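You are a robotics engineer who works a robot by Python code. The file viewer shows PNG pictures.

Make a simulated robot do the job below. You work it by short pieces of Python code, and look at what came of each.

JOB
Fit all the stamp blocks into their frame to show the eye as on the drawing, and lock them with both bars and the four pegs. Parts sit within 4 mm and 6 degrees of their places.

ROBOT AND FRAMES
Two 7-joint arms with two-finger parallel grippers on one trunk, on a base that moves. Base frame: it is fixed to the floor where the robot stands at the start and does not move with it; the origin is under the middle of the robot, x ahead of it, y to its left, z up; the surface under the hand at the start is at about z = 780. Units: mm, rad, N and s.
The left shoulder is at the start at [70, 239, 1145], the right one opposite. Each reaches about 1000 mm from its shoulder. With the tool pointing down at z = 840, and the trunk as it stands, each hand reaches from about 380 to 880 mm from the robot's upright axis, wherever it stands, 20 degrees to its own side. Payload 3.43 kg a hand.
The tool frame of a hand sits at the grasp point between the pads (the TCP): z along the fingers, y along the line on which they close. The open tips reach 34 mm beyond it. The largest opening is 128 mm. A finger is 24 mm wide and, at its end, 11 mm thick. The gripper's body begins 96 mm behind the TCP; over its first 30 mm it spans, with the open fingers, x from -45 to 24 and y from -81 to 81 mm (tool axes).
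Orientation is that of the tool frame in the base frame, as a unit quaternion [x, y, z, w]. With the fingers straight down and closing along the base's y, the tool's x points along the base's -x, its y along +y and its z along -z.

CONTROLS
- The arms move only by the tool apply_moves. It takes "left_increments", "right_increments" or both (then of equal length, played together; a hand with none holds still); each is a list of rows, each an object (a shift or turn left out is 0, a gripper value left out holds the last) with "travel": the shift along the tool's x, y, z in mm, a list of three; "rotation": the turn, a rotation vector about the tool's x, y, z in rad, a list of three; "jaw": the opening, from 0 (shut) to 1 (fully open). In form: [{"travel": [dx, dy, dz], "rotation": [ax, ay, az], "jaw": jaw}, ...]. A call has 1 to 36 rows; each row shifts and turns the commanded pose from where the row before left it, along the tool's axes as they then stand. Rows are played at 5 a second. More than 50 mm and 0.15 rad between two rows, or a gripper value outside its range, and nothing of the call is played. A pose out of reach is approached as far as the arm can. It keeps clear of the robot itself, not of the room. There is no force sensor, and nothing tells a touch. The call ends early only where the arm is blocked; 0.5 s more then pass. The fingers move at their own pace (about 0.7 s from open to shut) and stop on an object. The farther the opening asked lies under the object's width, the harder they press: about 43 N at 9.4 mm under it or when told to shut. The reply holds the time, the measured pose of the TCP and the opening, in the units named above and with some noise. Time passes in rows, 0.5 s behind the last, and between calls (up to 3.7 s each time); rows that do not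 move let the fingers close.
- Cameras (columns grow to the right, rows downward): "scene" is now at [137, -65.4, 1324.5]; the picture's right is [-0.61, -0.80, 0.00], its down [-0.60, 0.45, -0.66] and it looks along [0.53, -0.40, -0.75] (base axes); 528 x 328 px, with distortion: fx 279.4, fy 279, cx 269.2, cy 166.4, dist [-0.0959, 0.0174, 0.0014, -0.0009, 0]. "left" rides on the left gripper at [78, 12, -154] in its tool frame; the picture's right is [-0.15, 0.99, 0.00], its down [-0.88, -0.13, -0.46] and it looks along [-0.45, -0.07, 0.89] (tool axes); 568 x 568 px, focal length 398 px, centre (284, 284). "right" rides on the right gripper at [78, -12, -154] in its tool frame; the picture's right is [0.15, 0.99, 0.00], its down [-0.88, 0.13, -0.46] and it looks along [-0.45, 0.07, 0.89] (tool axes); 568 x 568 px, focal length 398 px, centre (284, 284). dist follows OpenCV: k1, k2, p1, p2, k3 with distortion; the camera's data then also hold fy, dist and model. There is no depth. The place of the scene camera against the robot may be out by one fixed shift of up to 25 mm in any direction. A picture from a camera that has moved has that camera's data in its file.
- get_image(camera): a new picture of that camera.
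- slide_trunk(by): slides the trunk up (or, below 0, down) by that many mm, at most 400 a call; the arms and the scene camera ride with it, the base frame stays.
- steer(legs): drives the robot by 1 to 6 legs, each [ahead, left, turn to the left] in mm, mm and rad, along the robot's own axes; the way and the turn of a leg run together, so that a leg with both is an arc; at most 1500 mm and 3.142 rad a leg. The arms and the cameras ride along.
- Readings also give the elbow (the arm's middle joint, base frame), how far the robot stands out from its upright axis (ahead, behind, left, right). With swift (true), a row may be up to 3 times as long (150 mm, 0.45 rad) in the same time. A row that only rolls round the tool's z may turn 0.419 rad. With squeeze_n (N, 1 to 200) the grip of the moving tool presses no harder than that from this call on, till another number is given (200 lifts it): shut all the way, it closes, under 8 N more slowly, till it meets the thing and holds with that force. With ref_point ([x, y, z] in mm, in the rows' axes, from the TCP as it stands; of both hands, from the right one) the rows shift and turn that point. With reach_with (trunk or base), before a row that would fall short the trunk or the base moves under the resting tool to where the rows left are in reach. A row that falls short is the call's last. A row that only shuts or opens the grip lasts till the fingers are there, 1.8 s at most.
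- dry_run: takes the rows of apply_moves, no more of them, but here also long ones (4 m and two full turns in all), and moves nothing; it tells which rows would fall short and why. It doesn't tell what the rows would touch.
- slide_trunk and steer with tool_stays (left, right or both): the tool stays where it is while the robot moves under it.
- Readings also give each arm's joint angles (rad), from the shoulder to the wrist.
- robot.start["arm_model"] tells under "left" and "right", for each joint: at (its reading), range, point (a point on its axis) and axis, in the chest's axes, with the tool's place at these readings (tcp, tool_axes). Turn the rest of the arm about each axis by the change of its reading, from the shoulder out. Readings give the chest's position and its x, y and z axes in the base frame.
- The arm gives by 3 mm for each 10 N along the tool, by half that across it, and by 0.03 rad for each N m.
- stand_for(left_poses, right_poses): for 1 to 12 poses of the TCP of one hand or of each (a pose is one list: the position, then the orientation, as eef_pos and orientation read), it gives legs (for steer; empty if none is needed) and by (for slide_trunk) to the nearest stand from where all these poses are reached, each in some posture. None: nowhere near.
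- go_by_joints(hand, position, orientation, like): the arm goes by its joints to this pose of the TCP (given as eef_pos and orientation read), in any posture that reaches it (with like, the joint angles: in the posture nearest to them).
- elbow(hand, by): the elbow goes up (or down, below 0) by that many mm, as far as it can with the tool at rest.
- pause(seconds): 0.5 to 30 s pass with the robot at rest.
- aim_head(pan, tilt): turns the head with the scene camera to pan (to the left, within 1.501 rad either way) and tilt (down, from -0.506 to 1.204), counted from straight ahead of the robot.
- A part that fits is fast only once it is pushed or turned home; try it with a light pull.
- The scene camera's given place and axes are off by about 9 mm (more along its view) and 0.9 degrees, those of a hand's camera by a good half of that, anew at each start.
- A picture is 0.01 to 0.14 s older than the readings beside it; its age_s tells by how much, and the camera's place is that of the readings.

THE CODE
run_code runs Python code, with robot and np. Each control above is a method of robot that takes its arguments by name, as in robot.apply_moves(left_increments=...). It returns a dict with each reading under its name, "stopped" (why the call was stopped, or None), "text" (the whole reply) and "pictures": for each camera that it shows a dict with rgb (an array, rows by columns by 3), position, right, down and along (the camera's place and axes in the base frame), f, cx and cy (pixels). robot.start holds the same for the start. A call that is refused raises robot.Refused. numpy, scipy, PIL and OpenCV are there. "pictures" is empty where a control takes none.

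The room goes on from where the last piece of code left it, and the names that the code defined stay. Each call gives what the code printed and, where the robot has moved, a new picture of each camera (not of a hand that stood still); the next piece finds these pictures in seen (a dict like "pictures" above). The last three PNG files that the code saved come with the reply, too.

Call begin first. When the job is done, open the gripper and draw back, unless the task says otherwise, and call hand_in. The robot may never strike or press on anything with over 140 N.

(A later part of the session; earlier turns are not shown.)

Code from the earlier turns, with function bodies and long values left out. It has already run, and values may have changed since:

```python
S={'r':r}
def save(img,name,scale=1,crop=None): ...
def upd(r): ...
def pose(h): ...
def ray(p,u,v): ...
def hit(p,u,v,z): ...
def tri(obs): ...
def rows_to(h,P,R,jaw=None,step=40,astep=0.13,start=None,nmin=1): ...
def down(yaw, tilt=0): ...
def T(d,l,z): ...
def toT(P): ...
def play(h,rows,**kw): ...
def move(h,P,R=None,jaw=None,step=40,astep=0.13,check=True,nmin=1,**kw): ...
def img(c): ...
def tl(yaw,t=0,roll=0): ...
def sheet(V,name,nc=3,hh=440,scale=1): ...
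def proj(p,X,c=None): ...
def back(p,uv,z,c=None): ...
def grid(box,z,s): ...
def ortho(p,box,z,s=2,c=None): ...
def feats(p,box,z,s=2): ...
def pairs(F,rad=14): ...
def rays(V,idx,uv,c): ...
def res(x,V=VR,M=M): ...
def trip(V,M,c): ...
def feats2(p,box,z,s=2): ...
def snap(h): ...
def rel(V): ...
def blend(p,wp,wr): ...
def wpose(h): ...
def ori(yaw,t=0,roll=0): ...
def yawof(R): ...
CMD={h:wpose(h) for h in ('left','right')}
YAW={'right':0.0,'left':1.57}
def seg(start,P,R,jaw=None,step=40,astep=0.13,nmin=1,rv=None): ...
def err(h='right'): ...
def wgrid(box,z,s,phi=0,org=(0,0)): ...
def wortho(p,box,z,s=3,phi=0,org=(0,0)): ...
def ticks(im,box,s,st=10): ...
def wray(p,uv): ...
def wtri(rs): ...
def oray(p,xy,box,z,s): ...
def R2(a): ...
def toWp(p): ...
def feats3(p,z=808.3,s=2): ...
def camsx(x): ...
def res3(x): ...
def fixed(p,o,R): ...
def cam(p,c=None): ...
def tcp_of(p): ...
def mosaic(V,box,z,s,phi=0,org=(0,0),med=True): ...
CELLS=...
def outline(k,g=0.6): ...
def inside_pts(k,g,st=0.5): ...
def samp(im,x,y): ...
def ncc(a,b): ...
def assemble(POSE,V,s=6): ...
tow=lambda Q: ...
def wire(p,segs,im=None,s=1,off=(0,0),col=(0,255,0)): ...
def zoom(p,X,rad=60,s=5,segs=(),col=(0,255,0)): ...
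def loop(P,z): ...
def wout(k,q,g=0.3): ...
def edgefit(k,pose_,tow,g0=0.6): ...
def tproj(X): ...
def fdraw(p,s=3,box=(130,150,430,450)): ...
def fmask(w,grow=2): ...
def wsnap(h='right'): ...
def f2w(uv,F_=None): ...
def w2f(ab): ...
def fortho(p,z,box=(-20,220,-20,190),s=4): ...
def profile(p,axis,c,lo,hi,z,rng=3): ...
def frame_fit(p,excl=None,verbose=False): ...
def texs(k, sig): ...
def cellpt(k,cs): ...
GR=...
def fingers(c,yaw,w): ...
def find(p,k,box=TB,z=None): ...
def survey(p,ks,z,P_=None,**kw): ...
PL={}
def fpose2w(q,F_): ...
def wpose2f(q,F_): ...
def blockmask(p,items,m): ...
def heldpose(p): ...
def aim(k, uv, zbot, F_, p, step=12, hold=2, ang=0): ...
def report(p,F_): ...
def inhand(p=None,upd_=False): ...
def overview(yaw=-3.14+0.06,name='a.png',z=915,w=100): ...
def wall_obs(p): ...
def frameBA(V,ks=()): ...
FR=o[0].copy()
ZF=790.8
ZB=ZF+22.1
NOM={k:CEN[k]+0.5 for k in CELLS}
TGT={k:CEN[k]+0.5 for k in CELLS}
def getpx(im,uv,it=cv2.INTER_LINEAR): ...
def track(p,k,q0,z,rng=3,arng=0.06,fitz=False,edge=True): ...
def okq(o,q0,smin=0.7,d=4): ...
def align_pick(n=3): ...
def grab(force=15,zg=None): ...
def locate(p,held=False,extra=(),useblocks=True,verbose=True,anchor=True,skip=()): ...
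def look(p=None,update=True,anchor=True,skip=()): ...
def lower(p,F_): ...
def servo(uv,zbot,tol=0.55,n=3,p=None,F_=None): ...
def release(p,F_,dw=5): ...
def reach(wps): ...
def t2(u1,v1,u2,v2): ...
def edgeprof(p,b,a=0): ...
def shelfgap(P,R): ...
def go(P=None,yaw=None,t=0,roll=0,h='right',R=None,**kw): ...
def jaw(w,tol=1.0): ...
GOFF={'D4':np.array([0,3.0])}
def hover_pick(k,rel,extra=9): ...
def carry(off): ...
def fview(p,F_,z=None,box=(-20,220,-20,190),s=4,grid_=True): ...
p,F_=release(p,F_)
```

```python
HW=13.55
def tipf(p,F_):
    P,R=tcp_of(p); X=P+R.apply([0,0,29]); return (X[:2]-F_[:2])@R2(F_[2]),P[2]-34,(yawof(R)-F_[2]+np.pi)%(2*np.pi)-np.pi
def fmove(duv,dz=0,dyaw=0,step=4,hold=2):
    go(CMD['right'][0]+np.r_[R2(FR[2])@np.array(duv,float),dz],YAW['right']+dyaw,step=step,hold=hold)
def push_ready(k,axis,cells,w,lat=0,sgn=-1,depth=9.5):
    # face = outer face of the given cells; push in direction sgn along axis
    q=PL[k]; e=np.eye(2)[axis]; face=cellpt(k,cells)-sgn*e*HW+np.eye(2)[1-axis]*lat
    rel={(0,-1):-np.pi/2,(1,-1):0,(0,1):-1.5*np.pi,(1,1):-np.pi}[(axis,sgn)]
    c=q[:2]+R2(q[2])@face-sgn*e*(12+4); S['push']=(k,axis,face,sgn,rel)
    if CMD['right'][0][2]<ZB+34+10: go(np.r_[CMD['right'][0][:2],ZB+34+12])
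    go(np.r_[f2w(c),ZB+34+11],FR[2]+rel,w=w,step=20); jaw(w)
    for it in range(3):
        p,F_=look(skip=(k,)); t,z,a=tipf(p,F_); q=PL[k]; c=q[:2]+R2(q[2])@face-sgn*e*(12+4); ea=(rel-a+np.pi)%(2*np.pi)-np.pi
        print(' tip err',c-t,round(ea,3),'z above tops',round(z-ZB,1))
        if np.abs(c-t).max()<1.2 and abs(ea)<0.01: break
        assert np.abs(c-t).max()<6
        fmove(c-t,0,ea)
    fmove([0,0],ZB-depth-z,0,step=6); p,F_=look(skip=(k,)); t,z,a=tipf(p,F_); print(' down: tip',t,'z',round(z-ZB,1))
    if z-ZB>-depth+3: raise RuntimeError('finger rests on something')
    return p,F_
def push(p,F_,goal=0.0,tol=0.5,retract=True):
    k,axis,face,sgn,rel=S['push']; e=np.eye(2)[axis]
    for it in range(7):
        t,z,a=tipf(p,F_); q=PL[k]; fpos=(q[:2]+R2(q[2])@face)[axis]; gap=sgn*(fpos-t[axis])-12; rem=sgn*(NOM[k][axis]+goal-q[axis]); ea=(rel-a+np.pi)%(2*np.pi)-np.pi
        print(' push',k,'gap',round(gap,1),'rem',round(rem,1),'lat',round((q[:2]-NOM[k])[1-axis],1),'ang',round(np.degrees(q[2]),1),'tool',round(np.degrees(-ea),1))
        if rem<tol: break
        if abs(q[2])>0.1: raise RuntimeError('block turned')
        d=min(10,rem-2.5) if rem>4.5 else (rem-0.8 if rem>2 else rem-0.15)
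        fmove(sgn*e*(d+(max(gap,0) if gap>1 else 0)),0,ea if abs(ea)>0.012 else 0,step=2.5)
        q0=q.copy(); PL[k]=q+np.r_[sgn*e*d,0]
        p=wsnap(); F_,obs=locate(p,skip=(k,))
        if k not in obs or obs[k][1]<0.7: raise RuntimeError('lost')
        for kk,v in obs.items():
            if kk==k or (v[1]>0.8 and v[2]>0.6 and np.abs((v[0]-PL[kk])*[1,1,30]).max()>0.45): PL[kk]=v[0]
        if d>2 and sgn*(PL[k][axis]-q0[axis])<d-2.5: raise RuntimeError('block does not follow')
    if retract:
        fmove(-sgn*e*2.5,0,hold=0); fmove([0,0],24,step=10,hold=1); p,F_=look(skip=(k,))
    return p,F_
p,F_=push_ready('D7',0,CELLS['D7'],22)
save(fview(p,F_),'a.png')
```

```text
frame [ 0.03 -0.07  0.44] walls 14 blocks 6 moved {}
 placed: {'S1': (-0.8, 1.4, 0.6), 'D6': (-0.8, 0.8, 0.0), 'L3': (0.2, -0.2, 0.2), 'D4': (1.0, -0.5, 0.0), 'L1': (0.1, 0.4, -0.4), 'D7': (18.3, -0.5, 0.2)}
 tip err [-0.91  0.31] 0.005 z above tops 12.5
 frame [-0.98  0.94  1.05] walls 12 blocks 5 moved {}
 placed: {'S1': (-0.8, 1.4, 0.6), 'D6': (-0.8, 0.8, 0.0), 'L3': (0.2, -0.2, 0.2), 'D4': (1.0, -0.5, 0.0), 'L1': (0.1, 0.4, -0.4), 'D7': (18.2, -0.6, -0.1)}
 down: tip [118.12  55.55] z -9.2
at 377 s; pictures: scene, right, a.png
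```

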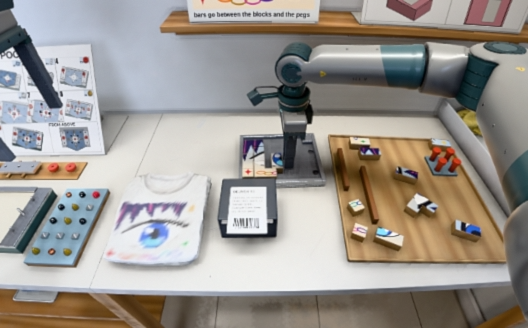

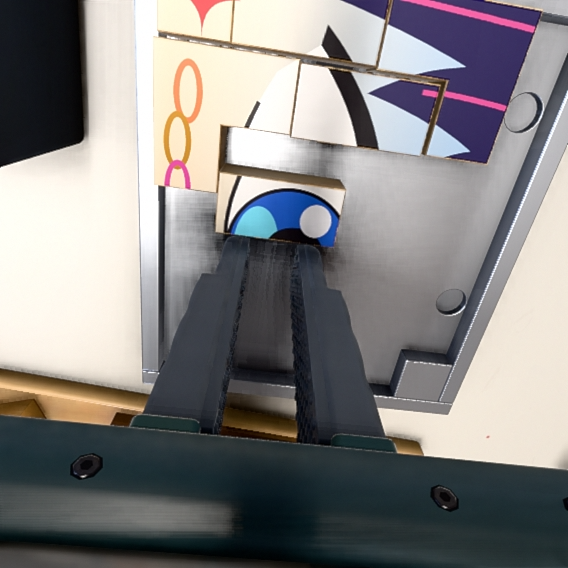

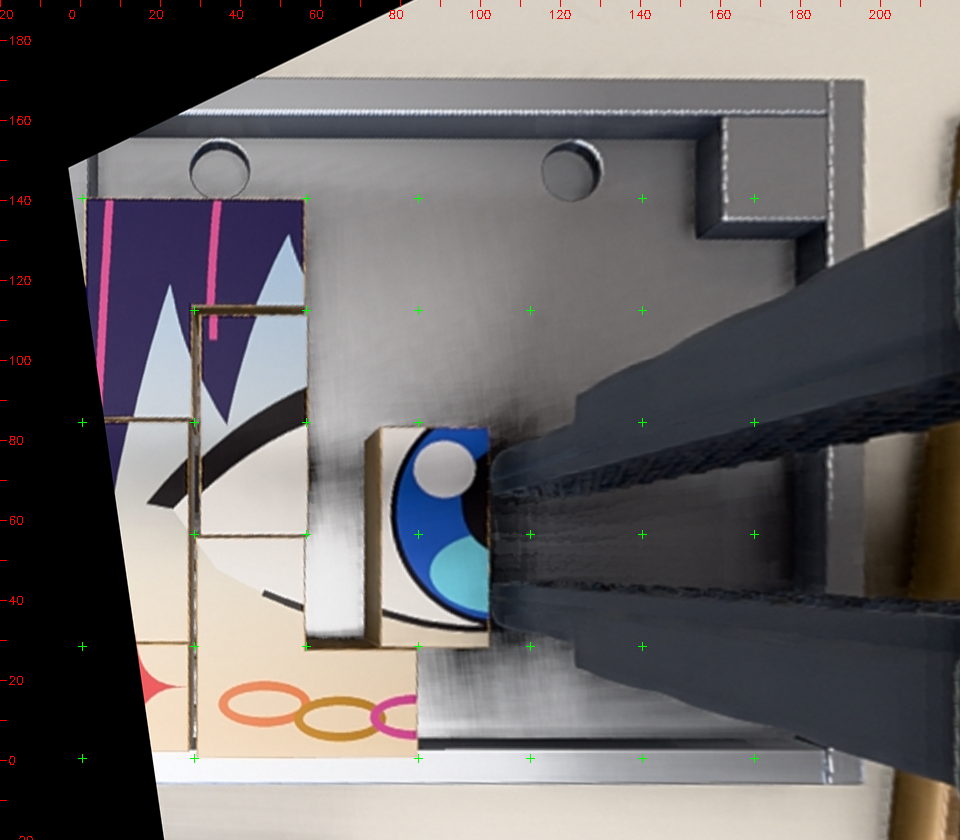

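```python
p,F_=push(p,F_,goal=0.0)
save(fview(p,F_),'a.png')
```

```text
push D7 gap 3.9 rem 18.2 lat -0.6 ang -0.1 tool -0.3
 frame [0.22 0.01 1.28] walls 12 blocks 6 moved {'D7': (0.8, -0.0, 0.0)}
 push D7 gap -0.1 rem 9.0 lat -0.6 ang -0.0 tool -0.3
 frame [ 0.32 -1.31  0.69] walls 10 blocks 6 moved {}
 push D7 gap 0.1 rem 2.7 lat -0.5 ang -0.1 tool -0.3
 frame [-0.31  0.11  1.52] walls 12 blocks 6 moved {}
 push D7 gap -0.1 rem 0.9 lat -0.4 ang -0.2 tool -0.3
 frame [-0.67  0.7   2.09] walls 13 blocks 6 moved {}
 push D7 gap -0.4 rem 0.2 lat -0.6 ang 0.1 tool -0.4
 frame [ 0.76 -0.17  2.12] walls 15 blocks 6 moved {}
 placed: {'S1': (-0.8, 1.4, 0.6), 'D6': (-0.8, 0.8, 0.0), 'L3': (0.2, -0.2, 0.2), 'D4': (1.0, -0.5, 0.0), 'L1': (0.1, 0.4, -0.4), 'D7': (0.2, -0.5, -0.1)}
at 383 s; pictures: scene, right, a.png
```

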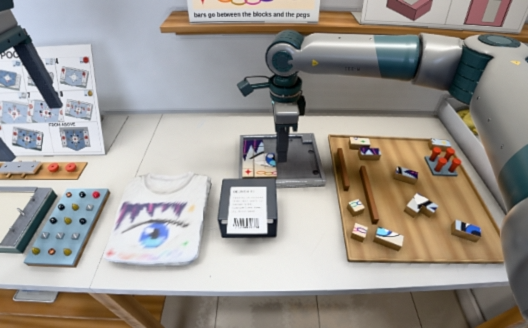

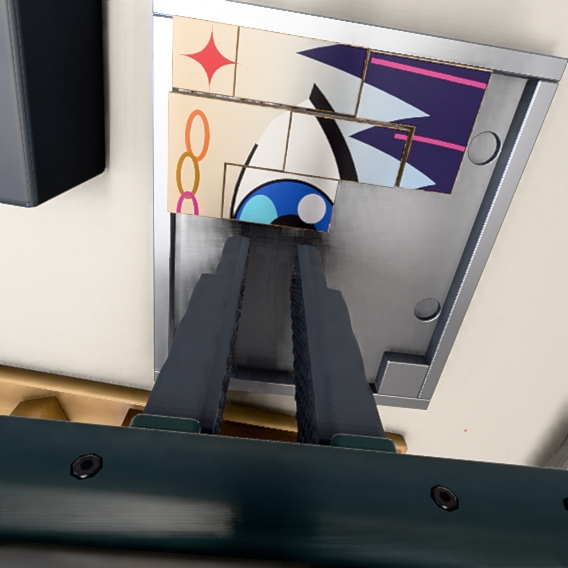

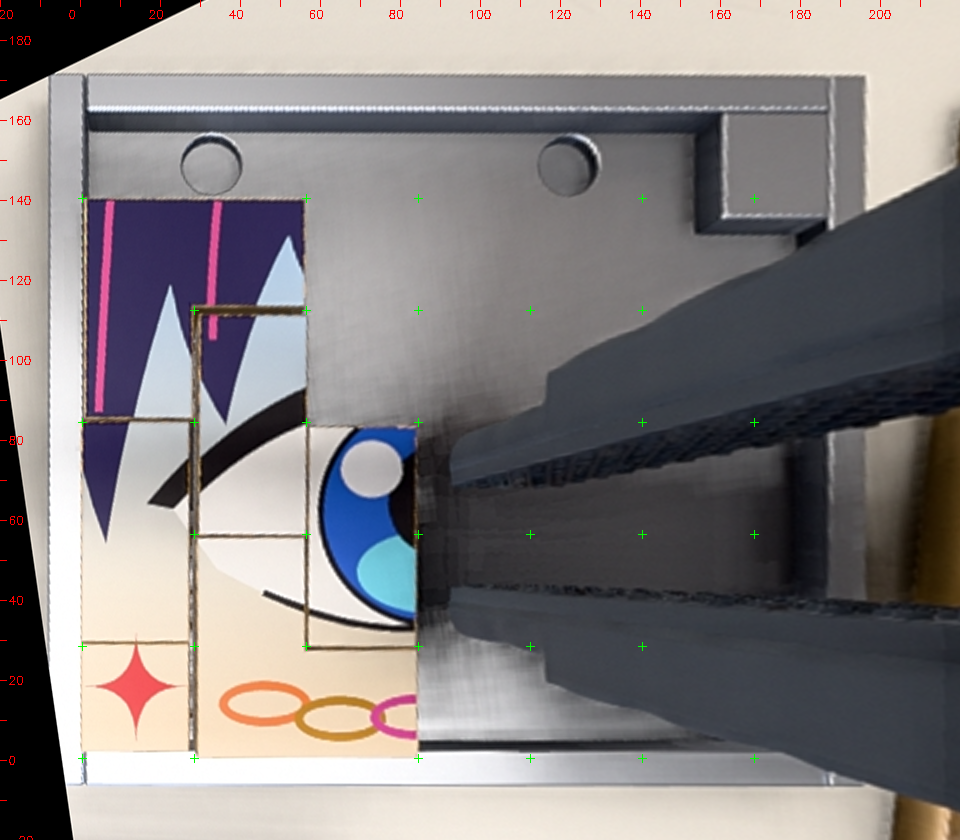

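```python
VERB=False
_locate=locate; _inhand=inhand
import io,contextlib
def quiet(f):
    def g(*a,**k):
        b=io.StringIO()
        try:
            with contextlib.redirect_stdout(b): return f(*a,**k)
        except Exception:
            print(b.getvalue()); raise
        finally:
            t=b.getvalue()
            if 'moved {' in t and 'moved {}' not in t: print(t,end='')
    return g
locate=quiet(_locate); inhand=quiet(_inhand)
def look(p=None,update=True,anchor=True,skip=(),show=False):
    p=wsnap() if p is None else p; F_,obs=locate(p,anchor=anchor,skip=skip)
    for k,v in obs.items():
        if update and v[1]>0.8 and v[2]>0.6 and (k in skip or not anchor or np.abs((v[0]-PL[k])*[1,1,30]).max()>0.4): PL[k]=v[0]
    if show: state()
    return p,F_
def state(): print(' placed:',{k:tuple(float(round(x,1)) for x in np.r_[q[:2]-NOM[k],np.degrees(q[2])]) for k,q in PL.items()})
def put(k,rel,off,fin,extra=9):
    p=hover_pick(k,rel,extra); p=grab(); p,F_=carry(off); p,F_=lower(p,F_)
    p,F_=servo(TGT[k]+fin,ZF+1.8,p=p,F_=F_); return release(p,F_)
p,F_=put('D1',0,[18,3],[18,0.1])
p,F_=push_ready('D1',0,CELLS['D1'],22); p,F_=push(p,F_); state()
save(fview(p,F_),'a.png')
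```

```text
align D1 (array([177.35, 655.74,  -1.97]), 0.983, 1.0) e [-0.7   0.48] 0.001 z 856.4
down (array([176.73, 656.96,  -1.97]), 0.979, 1.0) [177.6  656.21 832.89] dz 0.3
width 26.7
gripped (array([177.  , 655.77,  -1.97]), 0.975, 0.86) (array([ 1.33, -0.08, 24.61]), np.float64(-0.0011944471694995684))
 held D1 off target [18.83  1.76] ang -0.0 bottom above floor 28.1
 held D1 off target [18.83  1.76] ang -0.0 bottom above floor 28.1
 frame [-0.31 -0.52  0.78] walls 9 blocks 6 moved {'D4': (-0.5, 0.1, -0.2), 'L1': (-0.2, 0.5, 0.1)}
 held D1 off target [18.36  2.67] ang -0.03 bottom above floor 28.2
 held D1 off target [17.14  3.42] ang -0.03 bottom above floor 11.4
 held D1 off target [18.05  3.59] ang -0.01 bottom above floor 2.4
 frame [0.52 0.4  0.37] walls 9 blocks 6 moved {'D4': (-0.5, -0.1, -0.2)}
 held D1 off target [17.83  0.48] ang -0.02 bottom above floor 2.6
 held D1 off target [17.53 -0.03] ang -0.01 bottom above floor 0.3
 opened 32.6
Traceback (most recent call last):
  File "code57", line 28, in <module>
    p,F_=push_ready('D1',0,CELLS['D1'],22); p,F_=push(p,F_); state()
         ~~~~~~~~~~^^^^^^^^^^^^^^^^^^^^^^^
  File "code55", line 13, in push_ready
    go(np.r_[f2w(c),ZB+34+11],FR[2]+rel,w=w,step=20); jaw(w)
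                                                      ~~~^^^
  File "code50", line 23, in jaw
    raise RuntimeError('jaw %.1f'%S['r']['right_gripper_width'])
RuntimeError: jaw 24.2
at 415 s; pictures: scene, right
```

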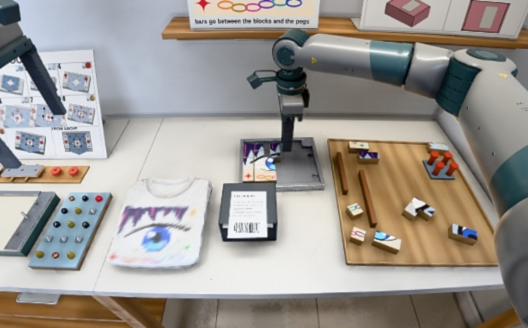

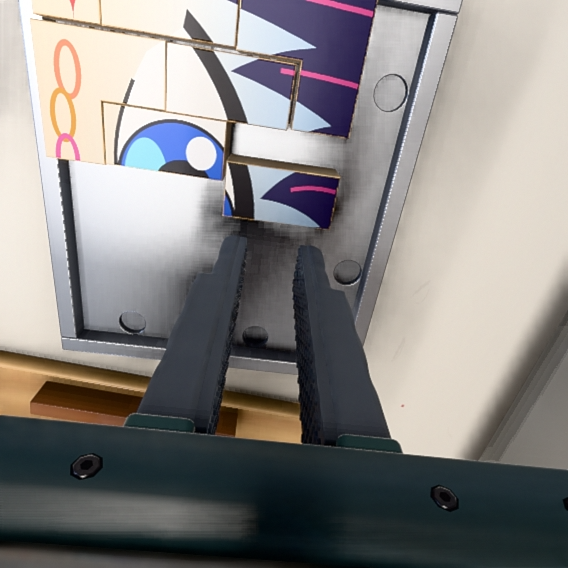

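```python
def jaw(w,tol=1.0):
    for i in range(4):
        go(w=w,hold=2,check=False,squeeze_n=200)
        if abs(S['r']['right_gripper_width']-w)<tol: return
    raise RuntimeError('jaw %.1f'%S['r']['right_gripper_width'])
p,F_=push_ready('D1',0,CELLS['D1'],22); p,F_=push(p,F_); state()
GOFF['S2']=np.array([2.0,0])
p,F_=put('S2',-np.pi/2,[3,3],[0,0]); state()
save(fview(p,F_),'a.png')
```

```text
tip err [-0.86  0.82] 0.002 z above tops 13.2
 frame [ 0.15 -0.01 -0.68] walls 14 blocks 5 moved {'D4': (-0.5, -0.2, 0.0)}
 down: tip [117.21 111.87] z -9.3
 push D1 gap 3.6 rem 17.5 lat 0.0 ang 0.1 tool -0.0
 frame [-0.52  0.32  0.66] walls 14 blocks 7 moved {'D1': (0.8, -0.1, -0.3)}
 push D1 gap -0.1 rem 8.4 lat -0.0 ang -0.2 tool -0.1
 frame [-0.31  0.16 -0.4 ] walls 15 blocks 7 moved {'D1': (-0.6, 0.1, 0.1)}
 push D1 gap -0.1 rem 1.9 lat 0.1 ang -0.2 tool -0.1
 push D1 gap -0.2 rem 0.1 lat -0.0 ang -0.0 tool -0.1
 placed: {'S1': (-0.8, 1.4, 0.6), 'D6': (-0.8, 0.8, 0.0), 'L3': (0.2, -0.2, 0.2), 'D4': (0.5, -0.7, 0.1), 'L1': (0.1, 0.4, -0.4), 'D7': (0.2, -0.5, -0.1), 'D1': (0.1, -0.2, -0.1)}
align S2 (array([ 16.23, 486.23,  -0.44]), 0.985, 1.0) e [ 0.9  -0.73] -0.002 z 858.4
align S2 (array([ 16.85, 486.18,  -0.44]), 0.987, 1.0) e [0.05 0.95] -0.002 z 859.1
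align S2 (array([ 15.32, 487.06,  -0.44]), 0.986, 1.0) e [-1.34 -0.29] -0.002 z 858.6
down (array([ 15.87, 485.87,  -0.44]), 0.982, 1.0) [ 18.87 484.81 834.54] dz 1.9
width 26.6
gripped (array([ 16.86, 486.07,  -0.43]), 0.978, 0.8) (array([ 2.68,  0.17, 26.27]), np.float64(1.5796822198653988))
 held S2 off target [3.2  1.57] ang 0.02 bottom above floor 29.9
 held S2 off target [3.2  1.57] ang 0.02 bottom above floor 29.9
 held S2 off target [2.37 3.42] ang 0.02 bottom above floor 25.3
 held S2 off target [4.16 3.78] ang 0.01 bottom above floor 13.2
 held S2 off target [1.82 2.67] ang 0.01 bottom above floor 1.3
 held S2 off target [-0.17 -0.5 ] ang -0.09 bottom above floor 3.7
 held S2 off target [0.16 0.19] ang 0.06 bottom above floor 0.4
 opened 32.6
 placed: {'S1': (-0.8, 1.4, 0.6), 'D6': (-0.8, 0.8, 0.0), 'L3': (0.2, -0.2, 0.2), 'D4': (0.5, -0.7, 0.1), 'L1': (0.1, 0.4, -0.4), 'D7': (0.2, -0.5, -0.1), 'D1': (0.1, -0.2, -0.1), 'S2': (0.4, 0.3, 0.0)}
at 446 s; pictures: scene, right, a.png
```

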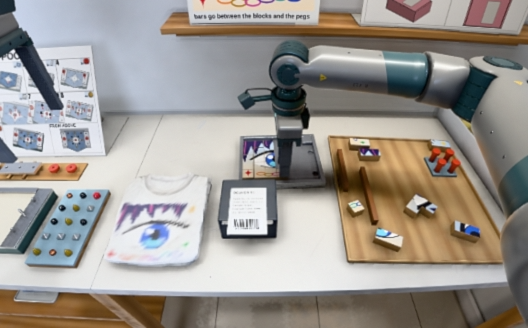

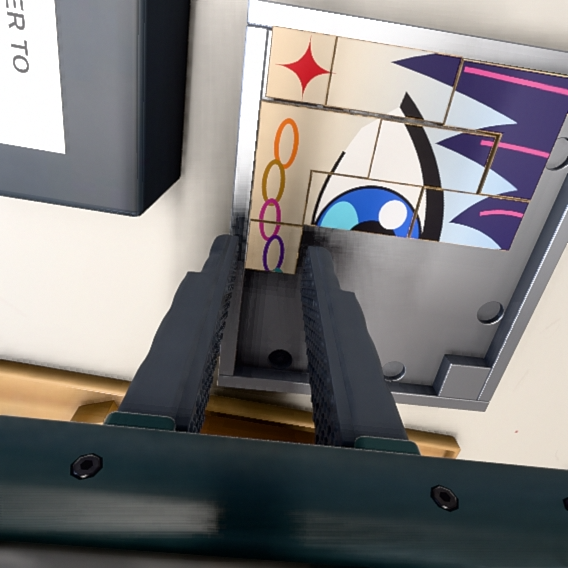

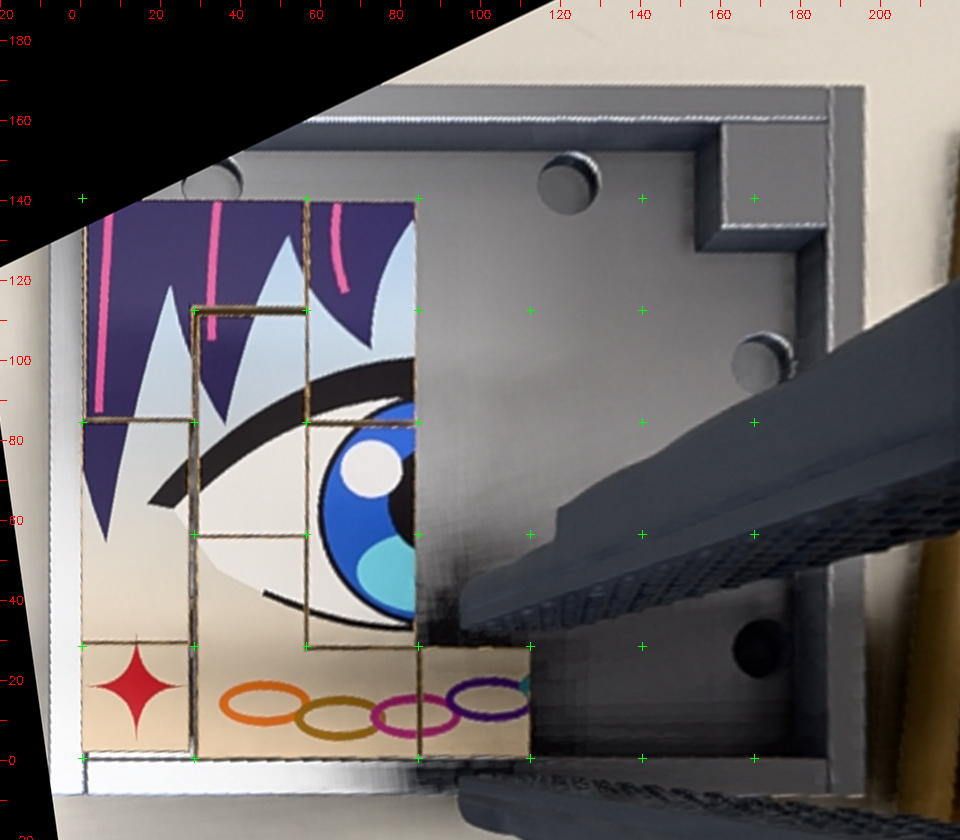

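```python
p,F_=put('S3',-np.pi/2,[3,3],[0,0]); state()
p,F_=put('D8',-np.pi/2,[3,18],[0.2,18]); state()
p,F_=push_ready('D8',1,CELLS['D8'],22); p,F_=push(p,F_); state()
save(fview(p,F_),'a.png')
```

```text
align S3 (array([ 22.12, 552.51,   0.4 ]), 0.982, 1.0) e [-1.49  3.03] 0.006 z 858.2
align S3 (array([ 21.23, 551.95,   0.4 ]), 0.985, 1.0) e [ 0.44 -0.45] -0.006 z 858.2
down (array([ 22.83, 551.69,   0.4 ]), 0.985, 1.0) [ 21.73 553.81 834.48] dz 1.9
width 26.6
gripped (array([ 20.5 , 554.34,   0.41]), 0.974, 0.8) (array([ 0.95,  0.18, 26.3 ]), np.float64(1.5750777567092875))
 held S3 off target [3.78 1.96] ang 0.28 bottom above floor 30.5
 held S3 off target [3.78 1.96] ang 0.28 bottom above floor 30.5
 held S3 off target [1.97 2.05] ang -0.21 bottom above floor 25.1
 held S3 off target [2.23 3.59] ang -0.24 bottom above floor 13.4
 held S3 off target [3.87 3.54] ang 0.25 bottom above floor 1.7
 held S3 off target [-0.28 -0.22] ang 0.23 bottom above floor 1.7
 frame [ 0.53 -0.13  0.06] walls 6 blocks 6 moved {'S2': (-0.5, -0.1, 0.5)}
 held S3 off target [-0.08 -0.12] ang 0.23 bottom above floor -0.6
 opened 32.7
 frame [ 0.22 -0.02  0.06] walls 7 blocks 8 moved {'S2': (-0.5, 0.1, 0.5)}
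 placed: {'S1': (-0.8, 1.4, 0.6), 'D6': (-0.8, 0.8, 0.0), 'L3': (0.2, -0.2, 0.2), 'D4': (0.5, -0.7, 0.1), 'L1': (0.1, 0.4, -0.4), 'D7': (0.2, -0.5, -0.1), 'D1': (0.1, -0.2, -0.1), 'S2': (-0.2, 0.3, 0.5), 'S3': (-0.4, 0.0, 0.2)}
DRY: right hand would fall short: row 5 (row 5: joint 4 at its end (1 is at the shoulder); short by 5.0 mm and 0.0 rad; the last pose is in reach with the trunk moved by 50.0 mm; with reach_with the robot looks for a place from which the rows are in reach)
Traceback (most recent call last):
  File "code57", line 25, in put
    p=hover_pick(k,rel,extra); p=grab(); p,F_=carry(off); p,F_=lower(p,F_)
  File "code50", line 34, in hover_pick
    go(np.r_[c,ZTR],yaw,w=w+extra); jaw(w+extra)
    ~~^^^^^^^^^^^^^^^^^^^^^^^^^^^^
  File "code50", line 18, in go
    return _go(P,yaw,t,roll,h,R=R,**kw)
  File "code19", line 40, in go
    print('DRY:',tx); raise RuntimeError('unreachable')
                      ^^^^^^^^^^^^^^^^^^^^^^^^^^^^^^^^^
RuntimeError: unreachable
at 469 s; pictures: scene, right
```

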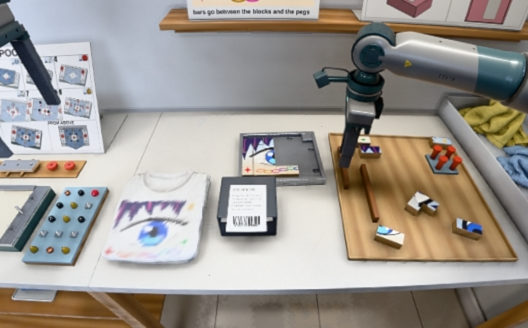

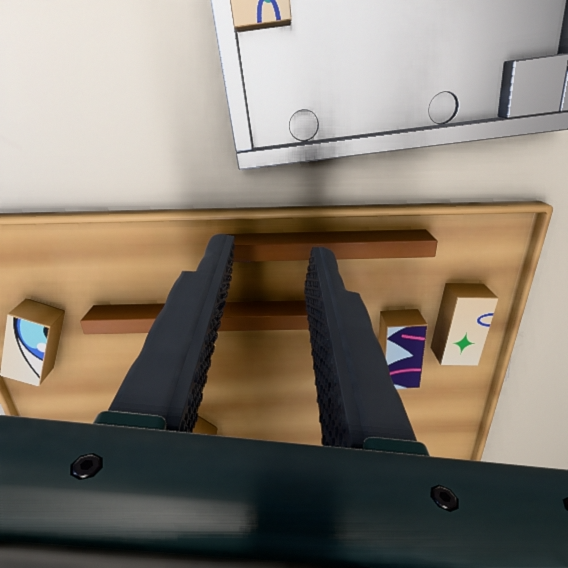

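```python
print(S['r']['text']); print(err())
r=upd(robot.slide_trunk(by=70,tool_stays='right')); print(r['text']); print(err())
```

```text
time: 469.4
left_eef_pos: [716.1, 293.4, 1081.0]
left_orientation: [-0.533, 0.846, 0.001, -0.003]
left_gripper_width: 128.0
left_joint angles: [1.854, 0.515, -1.529, 1.487, -1.335, 1.766, -1.012]
left_elbow: [507.9, 557.3, 1244.7]
right_eef_pos: [585.6, -280.7, 887.5]
right_orientation: [0.895, 0.445, 0.001, -0.001]
right_gripper_width: 36.3
right_joint angles: [1.452, 1.199, -1.449, 1.984, -1.607, 1.592, -0.145]
right_elbow: [320.7, -492.5, 1118.9]
right joints allow a turn about the tool's z of: [3.142, -2.793]
trunk travel left (down, up): [-621.0, 319.0]
robot x, y, heading: [68.0, 130.7, -0.002]
stands out: [730.0, 299.0, 495.0, 704.0]
chest position: [68.1, 134.0, 1135.2]
chest axes: [[1.0, -0.0025, -0.0038], [0.0025, 1.0, 0.0012], [0.0038, -0.0012, 1.0]]
head pan, tilt: [-0.449, 0.799]
(array([ 1.94, -0.6 ,  2.5 ]), array([-0.35,  2.81, -5.85]))
time: 471.2
left_eef_pos: [716.7, 292.6, 1149.9]
left_orientation: [-0.533, 0.846, 0.001, -0.003]
left_gripper_width: 128.0
left_joint angles: [1.857, 0.513, -1.531, 1.487, -1.332, 1.768, -1.012]
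left_elbow: [509.0, 551.1, 1316.7]
right_eef_pos: [585.6, -280.8, 887.1]
right_orientation: [0.895, 0.446, 0.001, 0.0]
right_gripper_width: 36.3
right_joint angles: [1.347, 1.187, -1.504, 1.962, -1.705, 1.468, -0.148]
right_elbow: [319.0, -489.4, 1164.4]
trunk travel left (down, up): [-686.0, 254.0]
robot x, y, heading: [68.0, 130.7, -0.004]
stands out: [730.0, 299.0, 494.0, 701.0]
chest position: [69.9, 133.5, 1202.5]
chest axes: [[1.0, -0.0028, -0.0041], [0.0028, 1.0, 0.001], [0.0041, -0.0011, 1.0]]
head pan, tilt: [-0.449, 0.799]
(array([ 2.03, -0.56,  2.1 ]), array([ 1.23,  1.58, -4.06]))
at 471 s; pictures: scene, left
```

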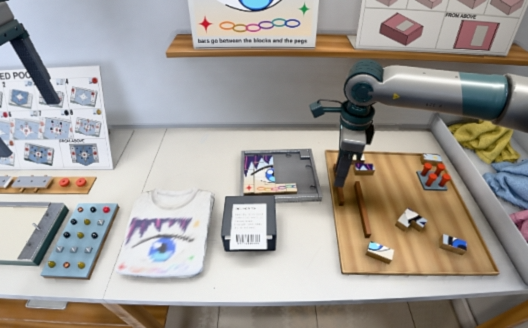

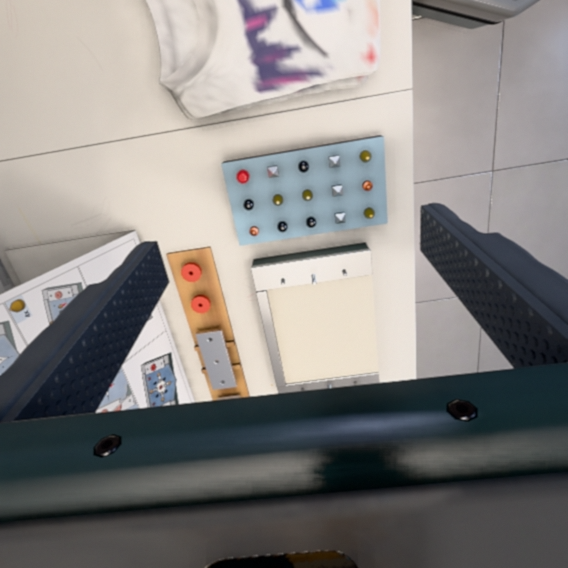

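```python
p,F_=put('D8',-np.pi/2,[3,18],[0.2,18]); state()
p,F_=push_ready('D8',1,CELLS['D8'],22); p,F_=push(p,F_); state()
save(fview(p,F_),'a.png')
```

```text
align D8 (array([ 76.92, 470.21,  -0.45]), 0.979, 1.0) e [-0.74 -1.27] 0.001 z 858.0
align D8 (array([ 76.94, 472.02,  -0.45]), 0.981, 1.0) e [0.19 0.45] 0.001 z 858.6
down (array([ 76.74, 470.27,  -0.45]), 0.982, 1.0) [ 77.4  469.74 834.68] dz 2.1
width 26.8
gripped (array([ 76.43, 470.05,  -0.45]), 0.984, 0.87) (array([ 1.21,  0.12, 26.04]), np.float64(1.5699038726815395))
 held D8 off target [ 4.59 17.49] ang 0.0 bottom above floor 30.5
 held D8 off target [ 4.59 17.49] ang 0.0 bottom above floor 30.5
 held D8 off target [ 2.78 17.82] ang -0.0 bottom above floor 25.9
 held D8 off target [ 3.2  18.34] ang 0.04 bottom above floor 12.3
 held D8 off target [ 2.97 16.16] ang -0.02 bottom above floor 2.9
 held D8 off target [ 0.1  18.84] ang 0.06 bottom above floor 1.5
 held D8 off target [ 0.08 17.91] ang 0.02 bottom above floor 2.2
 held D8 off target [ 0.14 18.15] ang 0.02 bottom above floor 0.6
 opened 32.7
 frame [-0.08 -0.37  3.33] walls 11 blocks 10 moved {'S3': (0.2, -0.6, -0.5)}
 placed: {'S1': (-0.8, 1.4, 0.6), 'D6': (-0.8, 0.8, 0.0), 'L3': (0.2, -0.2, 0.2), 'D4': (0.5, -0.7, 0.1), 'L1': (0.1, 0.4, -0.4), 'D7': (0.2, -0.5, -0.1), 'D1': (0.1, -0.2, -0.1), 'S2': (-0.1, -0.1, 0.3), 'S3': (-0.4, 0.0, 0.2), 'D8': (0.4, 17.9, -0.3)}
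 tip err [-1.97  1.37] -0.0 z above tops 12.9
 tip err [-0.23  0.25] -0.002 z above tops 14.6
 down: tip [113.03  89.66] z -9.2
 push D8 gap 3.5 rem 18.1 lat 0.2 ang -0.1 tool 0.1
 frame [ 0.09  0.75 -0.41] walls 12 blocks 9 moved {'D8': (-0.7, 0.7, 0.1)}
 push D8 gap -0.2 rem 8.8 lat -0.5 ang -0.0 tool 0.1
 push D8 gap -0.1 rem 2.5 lat -0.7 ang 0.0 tool 0.1
 push D8 gap -0.1 rem 1.2 lat -0.8 ang -0.1 tool 0.1
 push D8 gap -0.2 rem -0.0 lat -0.5 ang 0.0 tool 0.1
 placed: {'S1': (-0.8, 1.4, 0.6), 'D6': (-0.8, 0.8, 0.0), 'L3': (0.2, -0.2, 0.2), 'D4': (0.5, -0.7, 0.1), 'L1': (0.1, 0.4, -0.4), 'D7': (0.2, -0.5, -0.1), 'D1': (0.1, -0.2, -0.1), 'S2': (-0.1, -0.1, 0.3), 'S3': (-0.4, 0.0, 0.2), 'D8': (-0.6, -0.0, 0.0)}
at 505 s; pictures: scene, right, a.png
```

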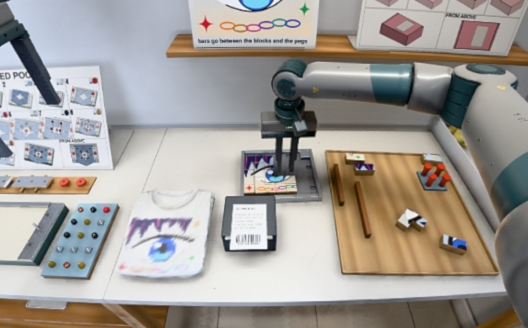

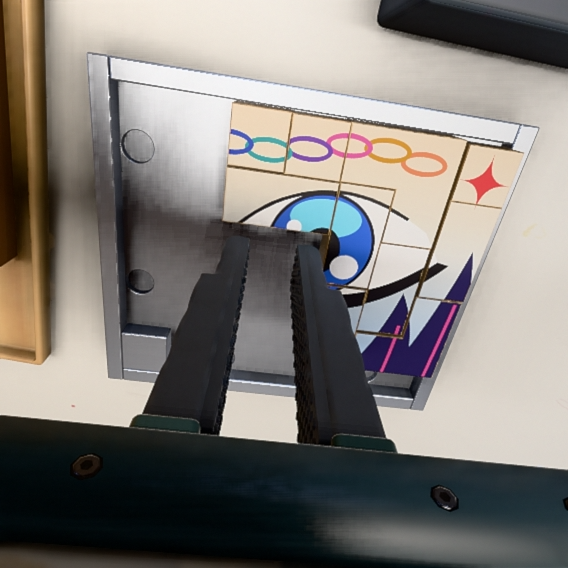

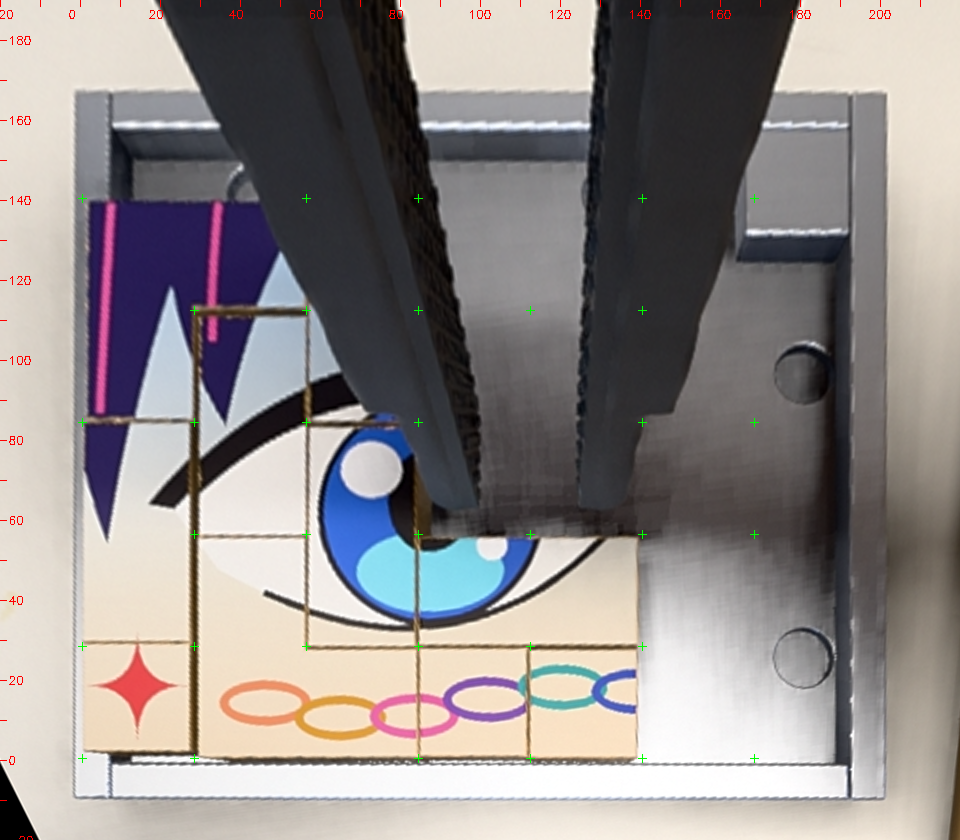

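```python
GR['D9']=([(5,0),(5,1)],1,55.2)
p,F_=put('D9',np.pi/2,[3,3],[-0.3,0]); state()
p,F_=put('D5',-np.pi,[18,3],[18,0.2]); state()
p,F_=push_ready('D5',0,CELLS['D5'],22); p,F_=push(p,F_); state()
save(fview(p,F_),'a.png')
```

```text
align D9 (array([ 80.03, 778.38,  -1.65]), 0.957, 1.0) e [-1.35 -0.21] 0.006 z 858.4
align D9 (array([ 80.27, 777.38,  -1.65]), 0.954, 1.0) e [-0.02 -0.31] -0.007 z 857.1
down (array([ 79.93, 777.61,  -1.65]), 0.909, 1.0) [ 79.94 776.93 834.58] dz 2.0
width 54.8
gripped (array([ 80.21, 777.49,  -1.65]), 0.916, 0.88) (array([-0.33, -0.06, 26.28]), np.float64(-1.5750110113335283))
 held D9 off target [4.22 1.5 ] ang 0.21 bottom above floor 29.2
 held D9 off target [4.22 1.5 ] ang 0.21 bottom above floor 29.2
 held D9 off target [3.36 2.87] ang 0.15 bottom above floor 25.5
 held D9 off target [2.53 3.05] ang -0.4 bottom above floor 12.9
 held D9 off target [3.29 3.59] ang 0.14 bottom above floor 3.4
 held D9 off target [0.76 0.21] ang 0.18 bottom above floor 1.2
 held D9 off target [-0.95  0.2 ] ang -0.29 bottom above floor 2.2
 held D9 off target [ 0.26 -0.29] ang 0.18 bottom above floor 2.1
 held D9 off target [ 0.49 -0.08] ang 0.22 bottom above floor 0.3
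 opened 60.0
 placed: {'S1': (-0.8, 1.4, 0.6), 'D6': (-0.8, 0.8, 0.0), 'L3': (0.2, -0.2, 0.2), 'D4': (0.5, -0.7, 0.1), 'L1': (0.1, 0.4, -0.4), 'D7': (0.2, -0.5, -0.1), 'D1': (0.1, -0.2, -0.1), 'S2': (-0.1, -0.1, 0.3), 'S3': (-0.4, 0.0, 0.2), 'D8': (-0.6, -0.0, 0.0), 'D9': (0.2, -0.1, 0.3)}
align D5 (array([263.52, 488.33,   1.17]), 0.982, 1.0) e [-0.76  0.63] 0.002 z 859.2
down (array([263.12, 487.93,   1.17]), 0.978, 1.0) [264.02 488.01 835.34] dz 2.7
width 26.7
gripped (array([264.02, 488.11,   1.16]), 0.97, 0.87) (array([ 1.24, -0.12, 26.59]), np.float64(-3.140340568727929))
 held D5 off target [18.91  4.45] ang 0.02 bottom above floor 29.6
 held D5 off target [18.91  4.45] ang 0.02 bottom above floor 29.6
 held D5 off target [18.07  2.22] ang -0.04 bottom above floor 26.3
 held D5 off target [18.95  2.73] ang -0.02 bottom above floor 12.4
 held D5 off target [17.84  2.35] ang 0.03 bottom above floor 2.6
 held D5 off target [17.79  0.43] ang -0.01 bottom above floor 1.7
 held D5 off target [18.42  0.51] ang -0.06 bottom above floor 0.9
 opened 33.0
 placed: {'S1': (-0.8, 1.4, 0.6), 'D6': (-0.8, 0.8, 0.0), 'L3': (0.2, -0.2, 0.2), 'D4': (0.5, -0.7, 0.1), 'L1': (0.1, 0.4, -0.4), 'D7': (0.2, -0.5, -0.1), 'D1': (0.1, -0.2, -0.1), 'S2': (-0.1, -0.1, 0.3), 'S3': (-0.4, 0.0, 0.2), 'D8': (-0.6, -0.0, 0.0), 'D9': (0.2, -0.1, 0.3), 'D5': (18.7, 0.1, 0.1)}
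 tip err [-1.71 -0.23] 0.003 z above tops 14.1
 tip err [-0.19  0.34] 0.004 z above tops 14.8
 frame [-0.11  0.16  0.29] walls 10 blocks 9 moved {'S3': (0.1, -0.5, -0.2)}
 down: tip [146.63  83.71] z -10.3
 push D5 gap 3.8 rem 18.8 lat 0.1 ang -0.1 tool -0.2
 frame [0.3  0.31 0.01] walls 9 blocks 10 moved {'D5': (0.9, 0.2, -0.2)}
 push D5 gap -0.2 rem 9.7 lat 0.3 ang -0.3 tool -0.3
 push D5 gap -0.2 rem 2.4 lat 0.1 ang -0.2 tool -0.2
 frame [ 0.45 -0.74  0.11] walls 11 blocks 10 moved {'D5': (-0.5, 0.1, 0.2)}
 push D5 gap -0.1 rem 0.3 lat 0.2 ang -0.0 tool -0.2
 placed: {'S1': (-0.8, 1.4, 0.6), 'D6': (-0.8, 0.8, 0.0), 'L3': (0.2, -0.2, 0.2), 'D4': (0.5, -0.7, 0.1), 'L1': (0.1, 0.4, -0.4), 'D7': (-0.3, -0.7, -0.2), 'D1': (0.1, -0.2, -0.1), 'S2': (-0.1, -0.1, 0.3), 'S3': (-0.3, -0.5, -0.0), 'D8': (-0.6, -0.0, 0.0), 'D9': (0.2, -0.1, 0.3), 'D5': (0.3, 0.2, 0.1)}
at 571 s; pictures: scene, right, a.png
```

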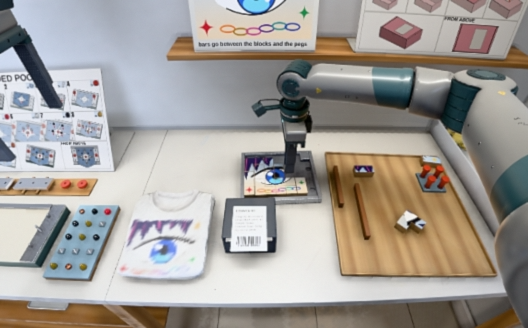

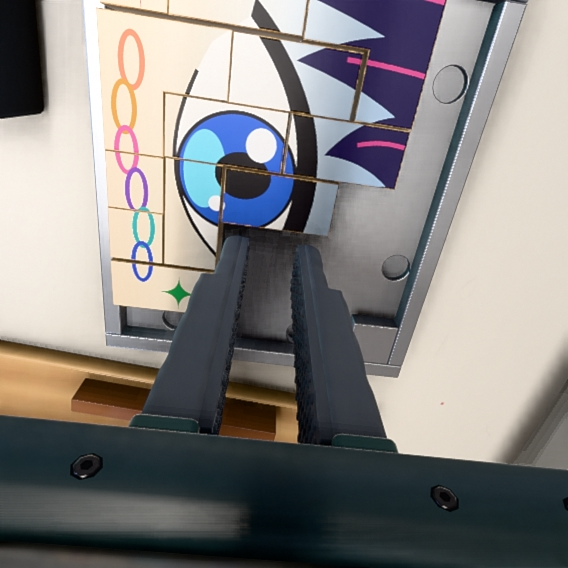

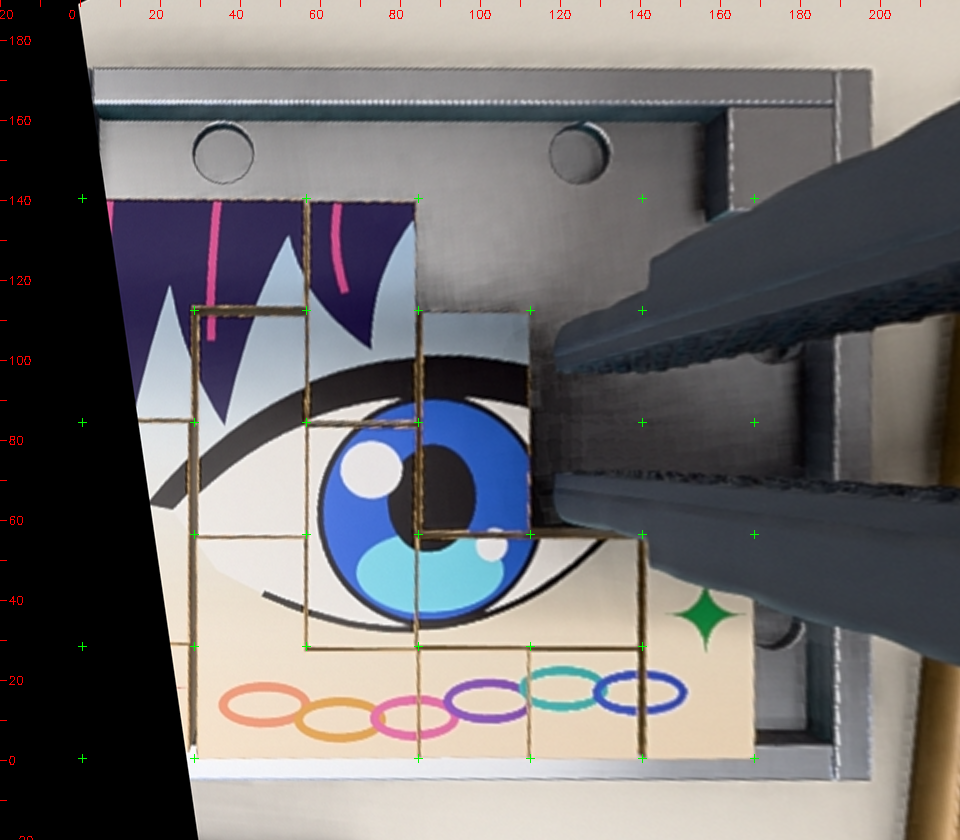

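```python
GOFF['L2']=np.array([0,2.5])
p,F_=put('L2',0,[18,3],[18,0.2]); state()
p,F_=push_ready('L2',0,[(5,2)],6,lat=4.5); p,F_=push(p,F_,goal=-0.1); state()
save(fview(p,F_),'a.png')
```

```text
align L2 (array([179.  , 557.73,  -2.37]), 0.976, 1.0) e [-1.43  0.67] 0.004 z 857.6
align L2 (array([180.26, 556.84,  -2.37]), 0.976, 1.0) e [-0.44 -0.04] -0.006 z 858.2
down (array([179.66, 557.65,  -2.37]), 0.973, 1.0) [171.79 559.11 833.91] dz 1.3
width 54.9
gripped (array([179.43, 557.96,  -2.37]), 0.966, 0.92) (array([-6.02,  4.43, 25.34]), np.float64(-0.001243777240107491))
 held L2 off target [21.13  3.09] ang -0.17 bottom above floor 29.3
 held L2 off target [21.13  3.09] ang -0.17 bottom above floor 29.3
 held L2 off target [17.87  2.09] ang -0.21 bottom above floor 27.7
 held L2 off target [17.11  2.83] ang 0.34 bottom above floor 11.9
 held L2 off target [17.76  3.62] ang -0.23 bottom above floor 2.4
 held L2 off target [17.73 -0.31] ang 0.35 bottom above floor 1.8
 held L2 off target [18.15 -0.27] ang 0.34 bottom above floor 1.1
 opened 59.9
 frame [-0.13 -0.05  0.76] walls 8 blocks 11 moved {'L2': (-0.3, 0.5, 0.0)}
 placed: {'S1': (-0.8, 1.4, 0.6), 'D6': (-0.8, 0.8, 0.0), 'L3': (0.2, -0.2, 0.2), 'D4': (0.5, -0.7, 0.1), 'L1': (0.1, 0.4, -0.4), 'D7': (-0.3, -0.7, -0.2), 'D1': (0.1, -0.2, -0.1), 'S2': (-0.1, -0.1, 0.3), 'S3': (-0.6, -0.1, 0.1), 'D8': (-0.6, -0.0, 0.0), 'D9': (0.2, -0.1, 0.3), 'D5': (0.3, 0.2, 0.1), 'L2': (17.9, 0.2, 0.4)}
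Traceback (most recent call last):
  File "code63", line 4, in <module>
    p,F_=push_ready('L2',0,[(5,2)],6,lat=4.5); p,F_=push(p,F_,goal=-0.1); state()
         ~~~~~~~~~~^^^^^^^^^^^^^^^^^^^^^^^^^^
  File "code55", line 13, in push_ready
    go(np.r_[f2w(c),ZB+34+11],FR[2]+rel,w=w,step=20); jaw(w)
                                                      ~~~^^^
  File "code58", line 6, in jaw
    raise RuntimeError('jaw %.1f'%S['r']['right_gripper_width'])
RuntimeError: jaw 7.6
at 600 s; pictures: scene, right
```

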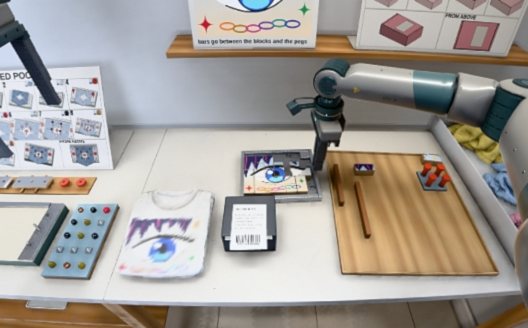

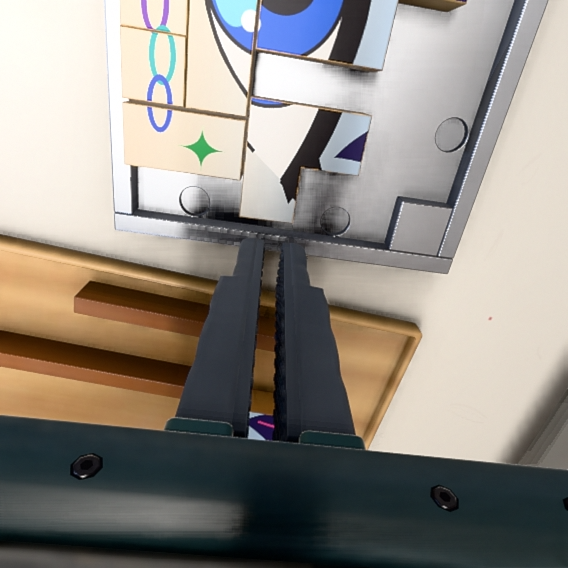

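```python
def jaw(w,tol=2.3):
    for i in range(4):
        go(w=w,hold=2,check=False,squeeze_n=200)
        if abs(S['r']['right_gripper_width']-w)<(1.0 if i==0 else tol): return
    raise RuntimeError('jaw %.1f'%S['r']['right_gripper_width'])
p,F_=push_ready('L2',0,[(5,2)],6,lat=4.5,depth=8.5); p,F_=push(p,F_,goal=-0.1); state()
save(fview(p,F_),'a.png')
```

```text
tip err [-1.87 -0.52] -0.002 z above tops 12.3
 tip err [-0.56  0.74] -0.001 z above tops 12.5
 down: tip [200.93  74.28] z -8.5
 push L2 gap 3.1 rem 17.9 lat 0.2 ang 0.2 tool 0.1
 frame [ 1.    0.2  -0.42] walls 9 blocks 6 moved {'L2': (0.8, -0.1, -0.1)}
 push L2 gap 0.1 rem 8.7 lat 0.1 ang 0.1 tool 0.0
 push L2 gap 0.0 rem 2.2 lat 0.0 ang 0.1 tool 0.1
 push L2 gap -0.0 rem 0.8 lat 0.0 ang 0.1 tool 0.1
 push L2 gap 0.0 rem -0.0 lat 0.0 ang 0.1 tool 0.1
 placed: {'S1': (-0.8, 1.4, 0.6), 'D6': (-0.8, 0.8, 0.0), 'L3': (0.2, -0.2, 0.2), 'D4': (0.5, -0.7, 0.1), 'L1': (0.1, 0.4, -0.4), 'D7': (-0.3, -0.7, -0.2), 'D1': (0.1, -0.2, -0.1), 'S2': (-0.1, -0.1, 0.3), 'S3': (-0.6, -0.1, 0.1), 'D8': (-0.6, -0.0, 0.0), 'D9': (0.2, -0.1, 0.3), 'D5': (0.3, 0.2, 0.1), 'L2': (-0.2, -0.0, 0.1)}
at 610 s; pictures: scene, right, a.png
```

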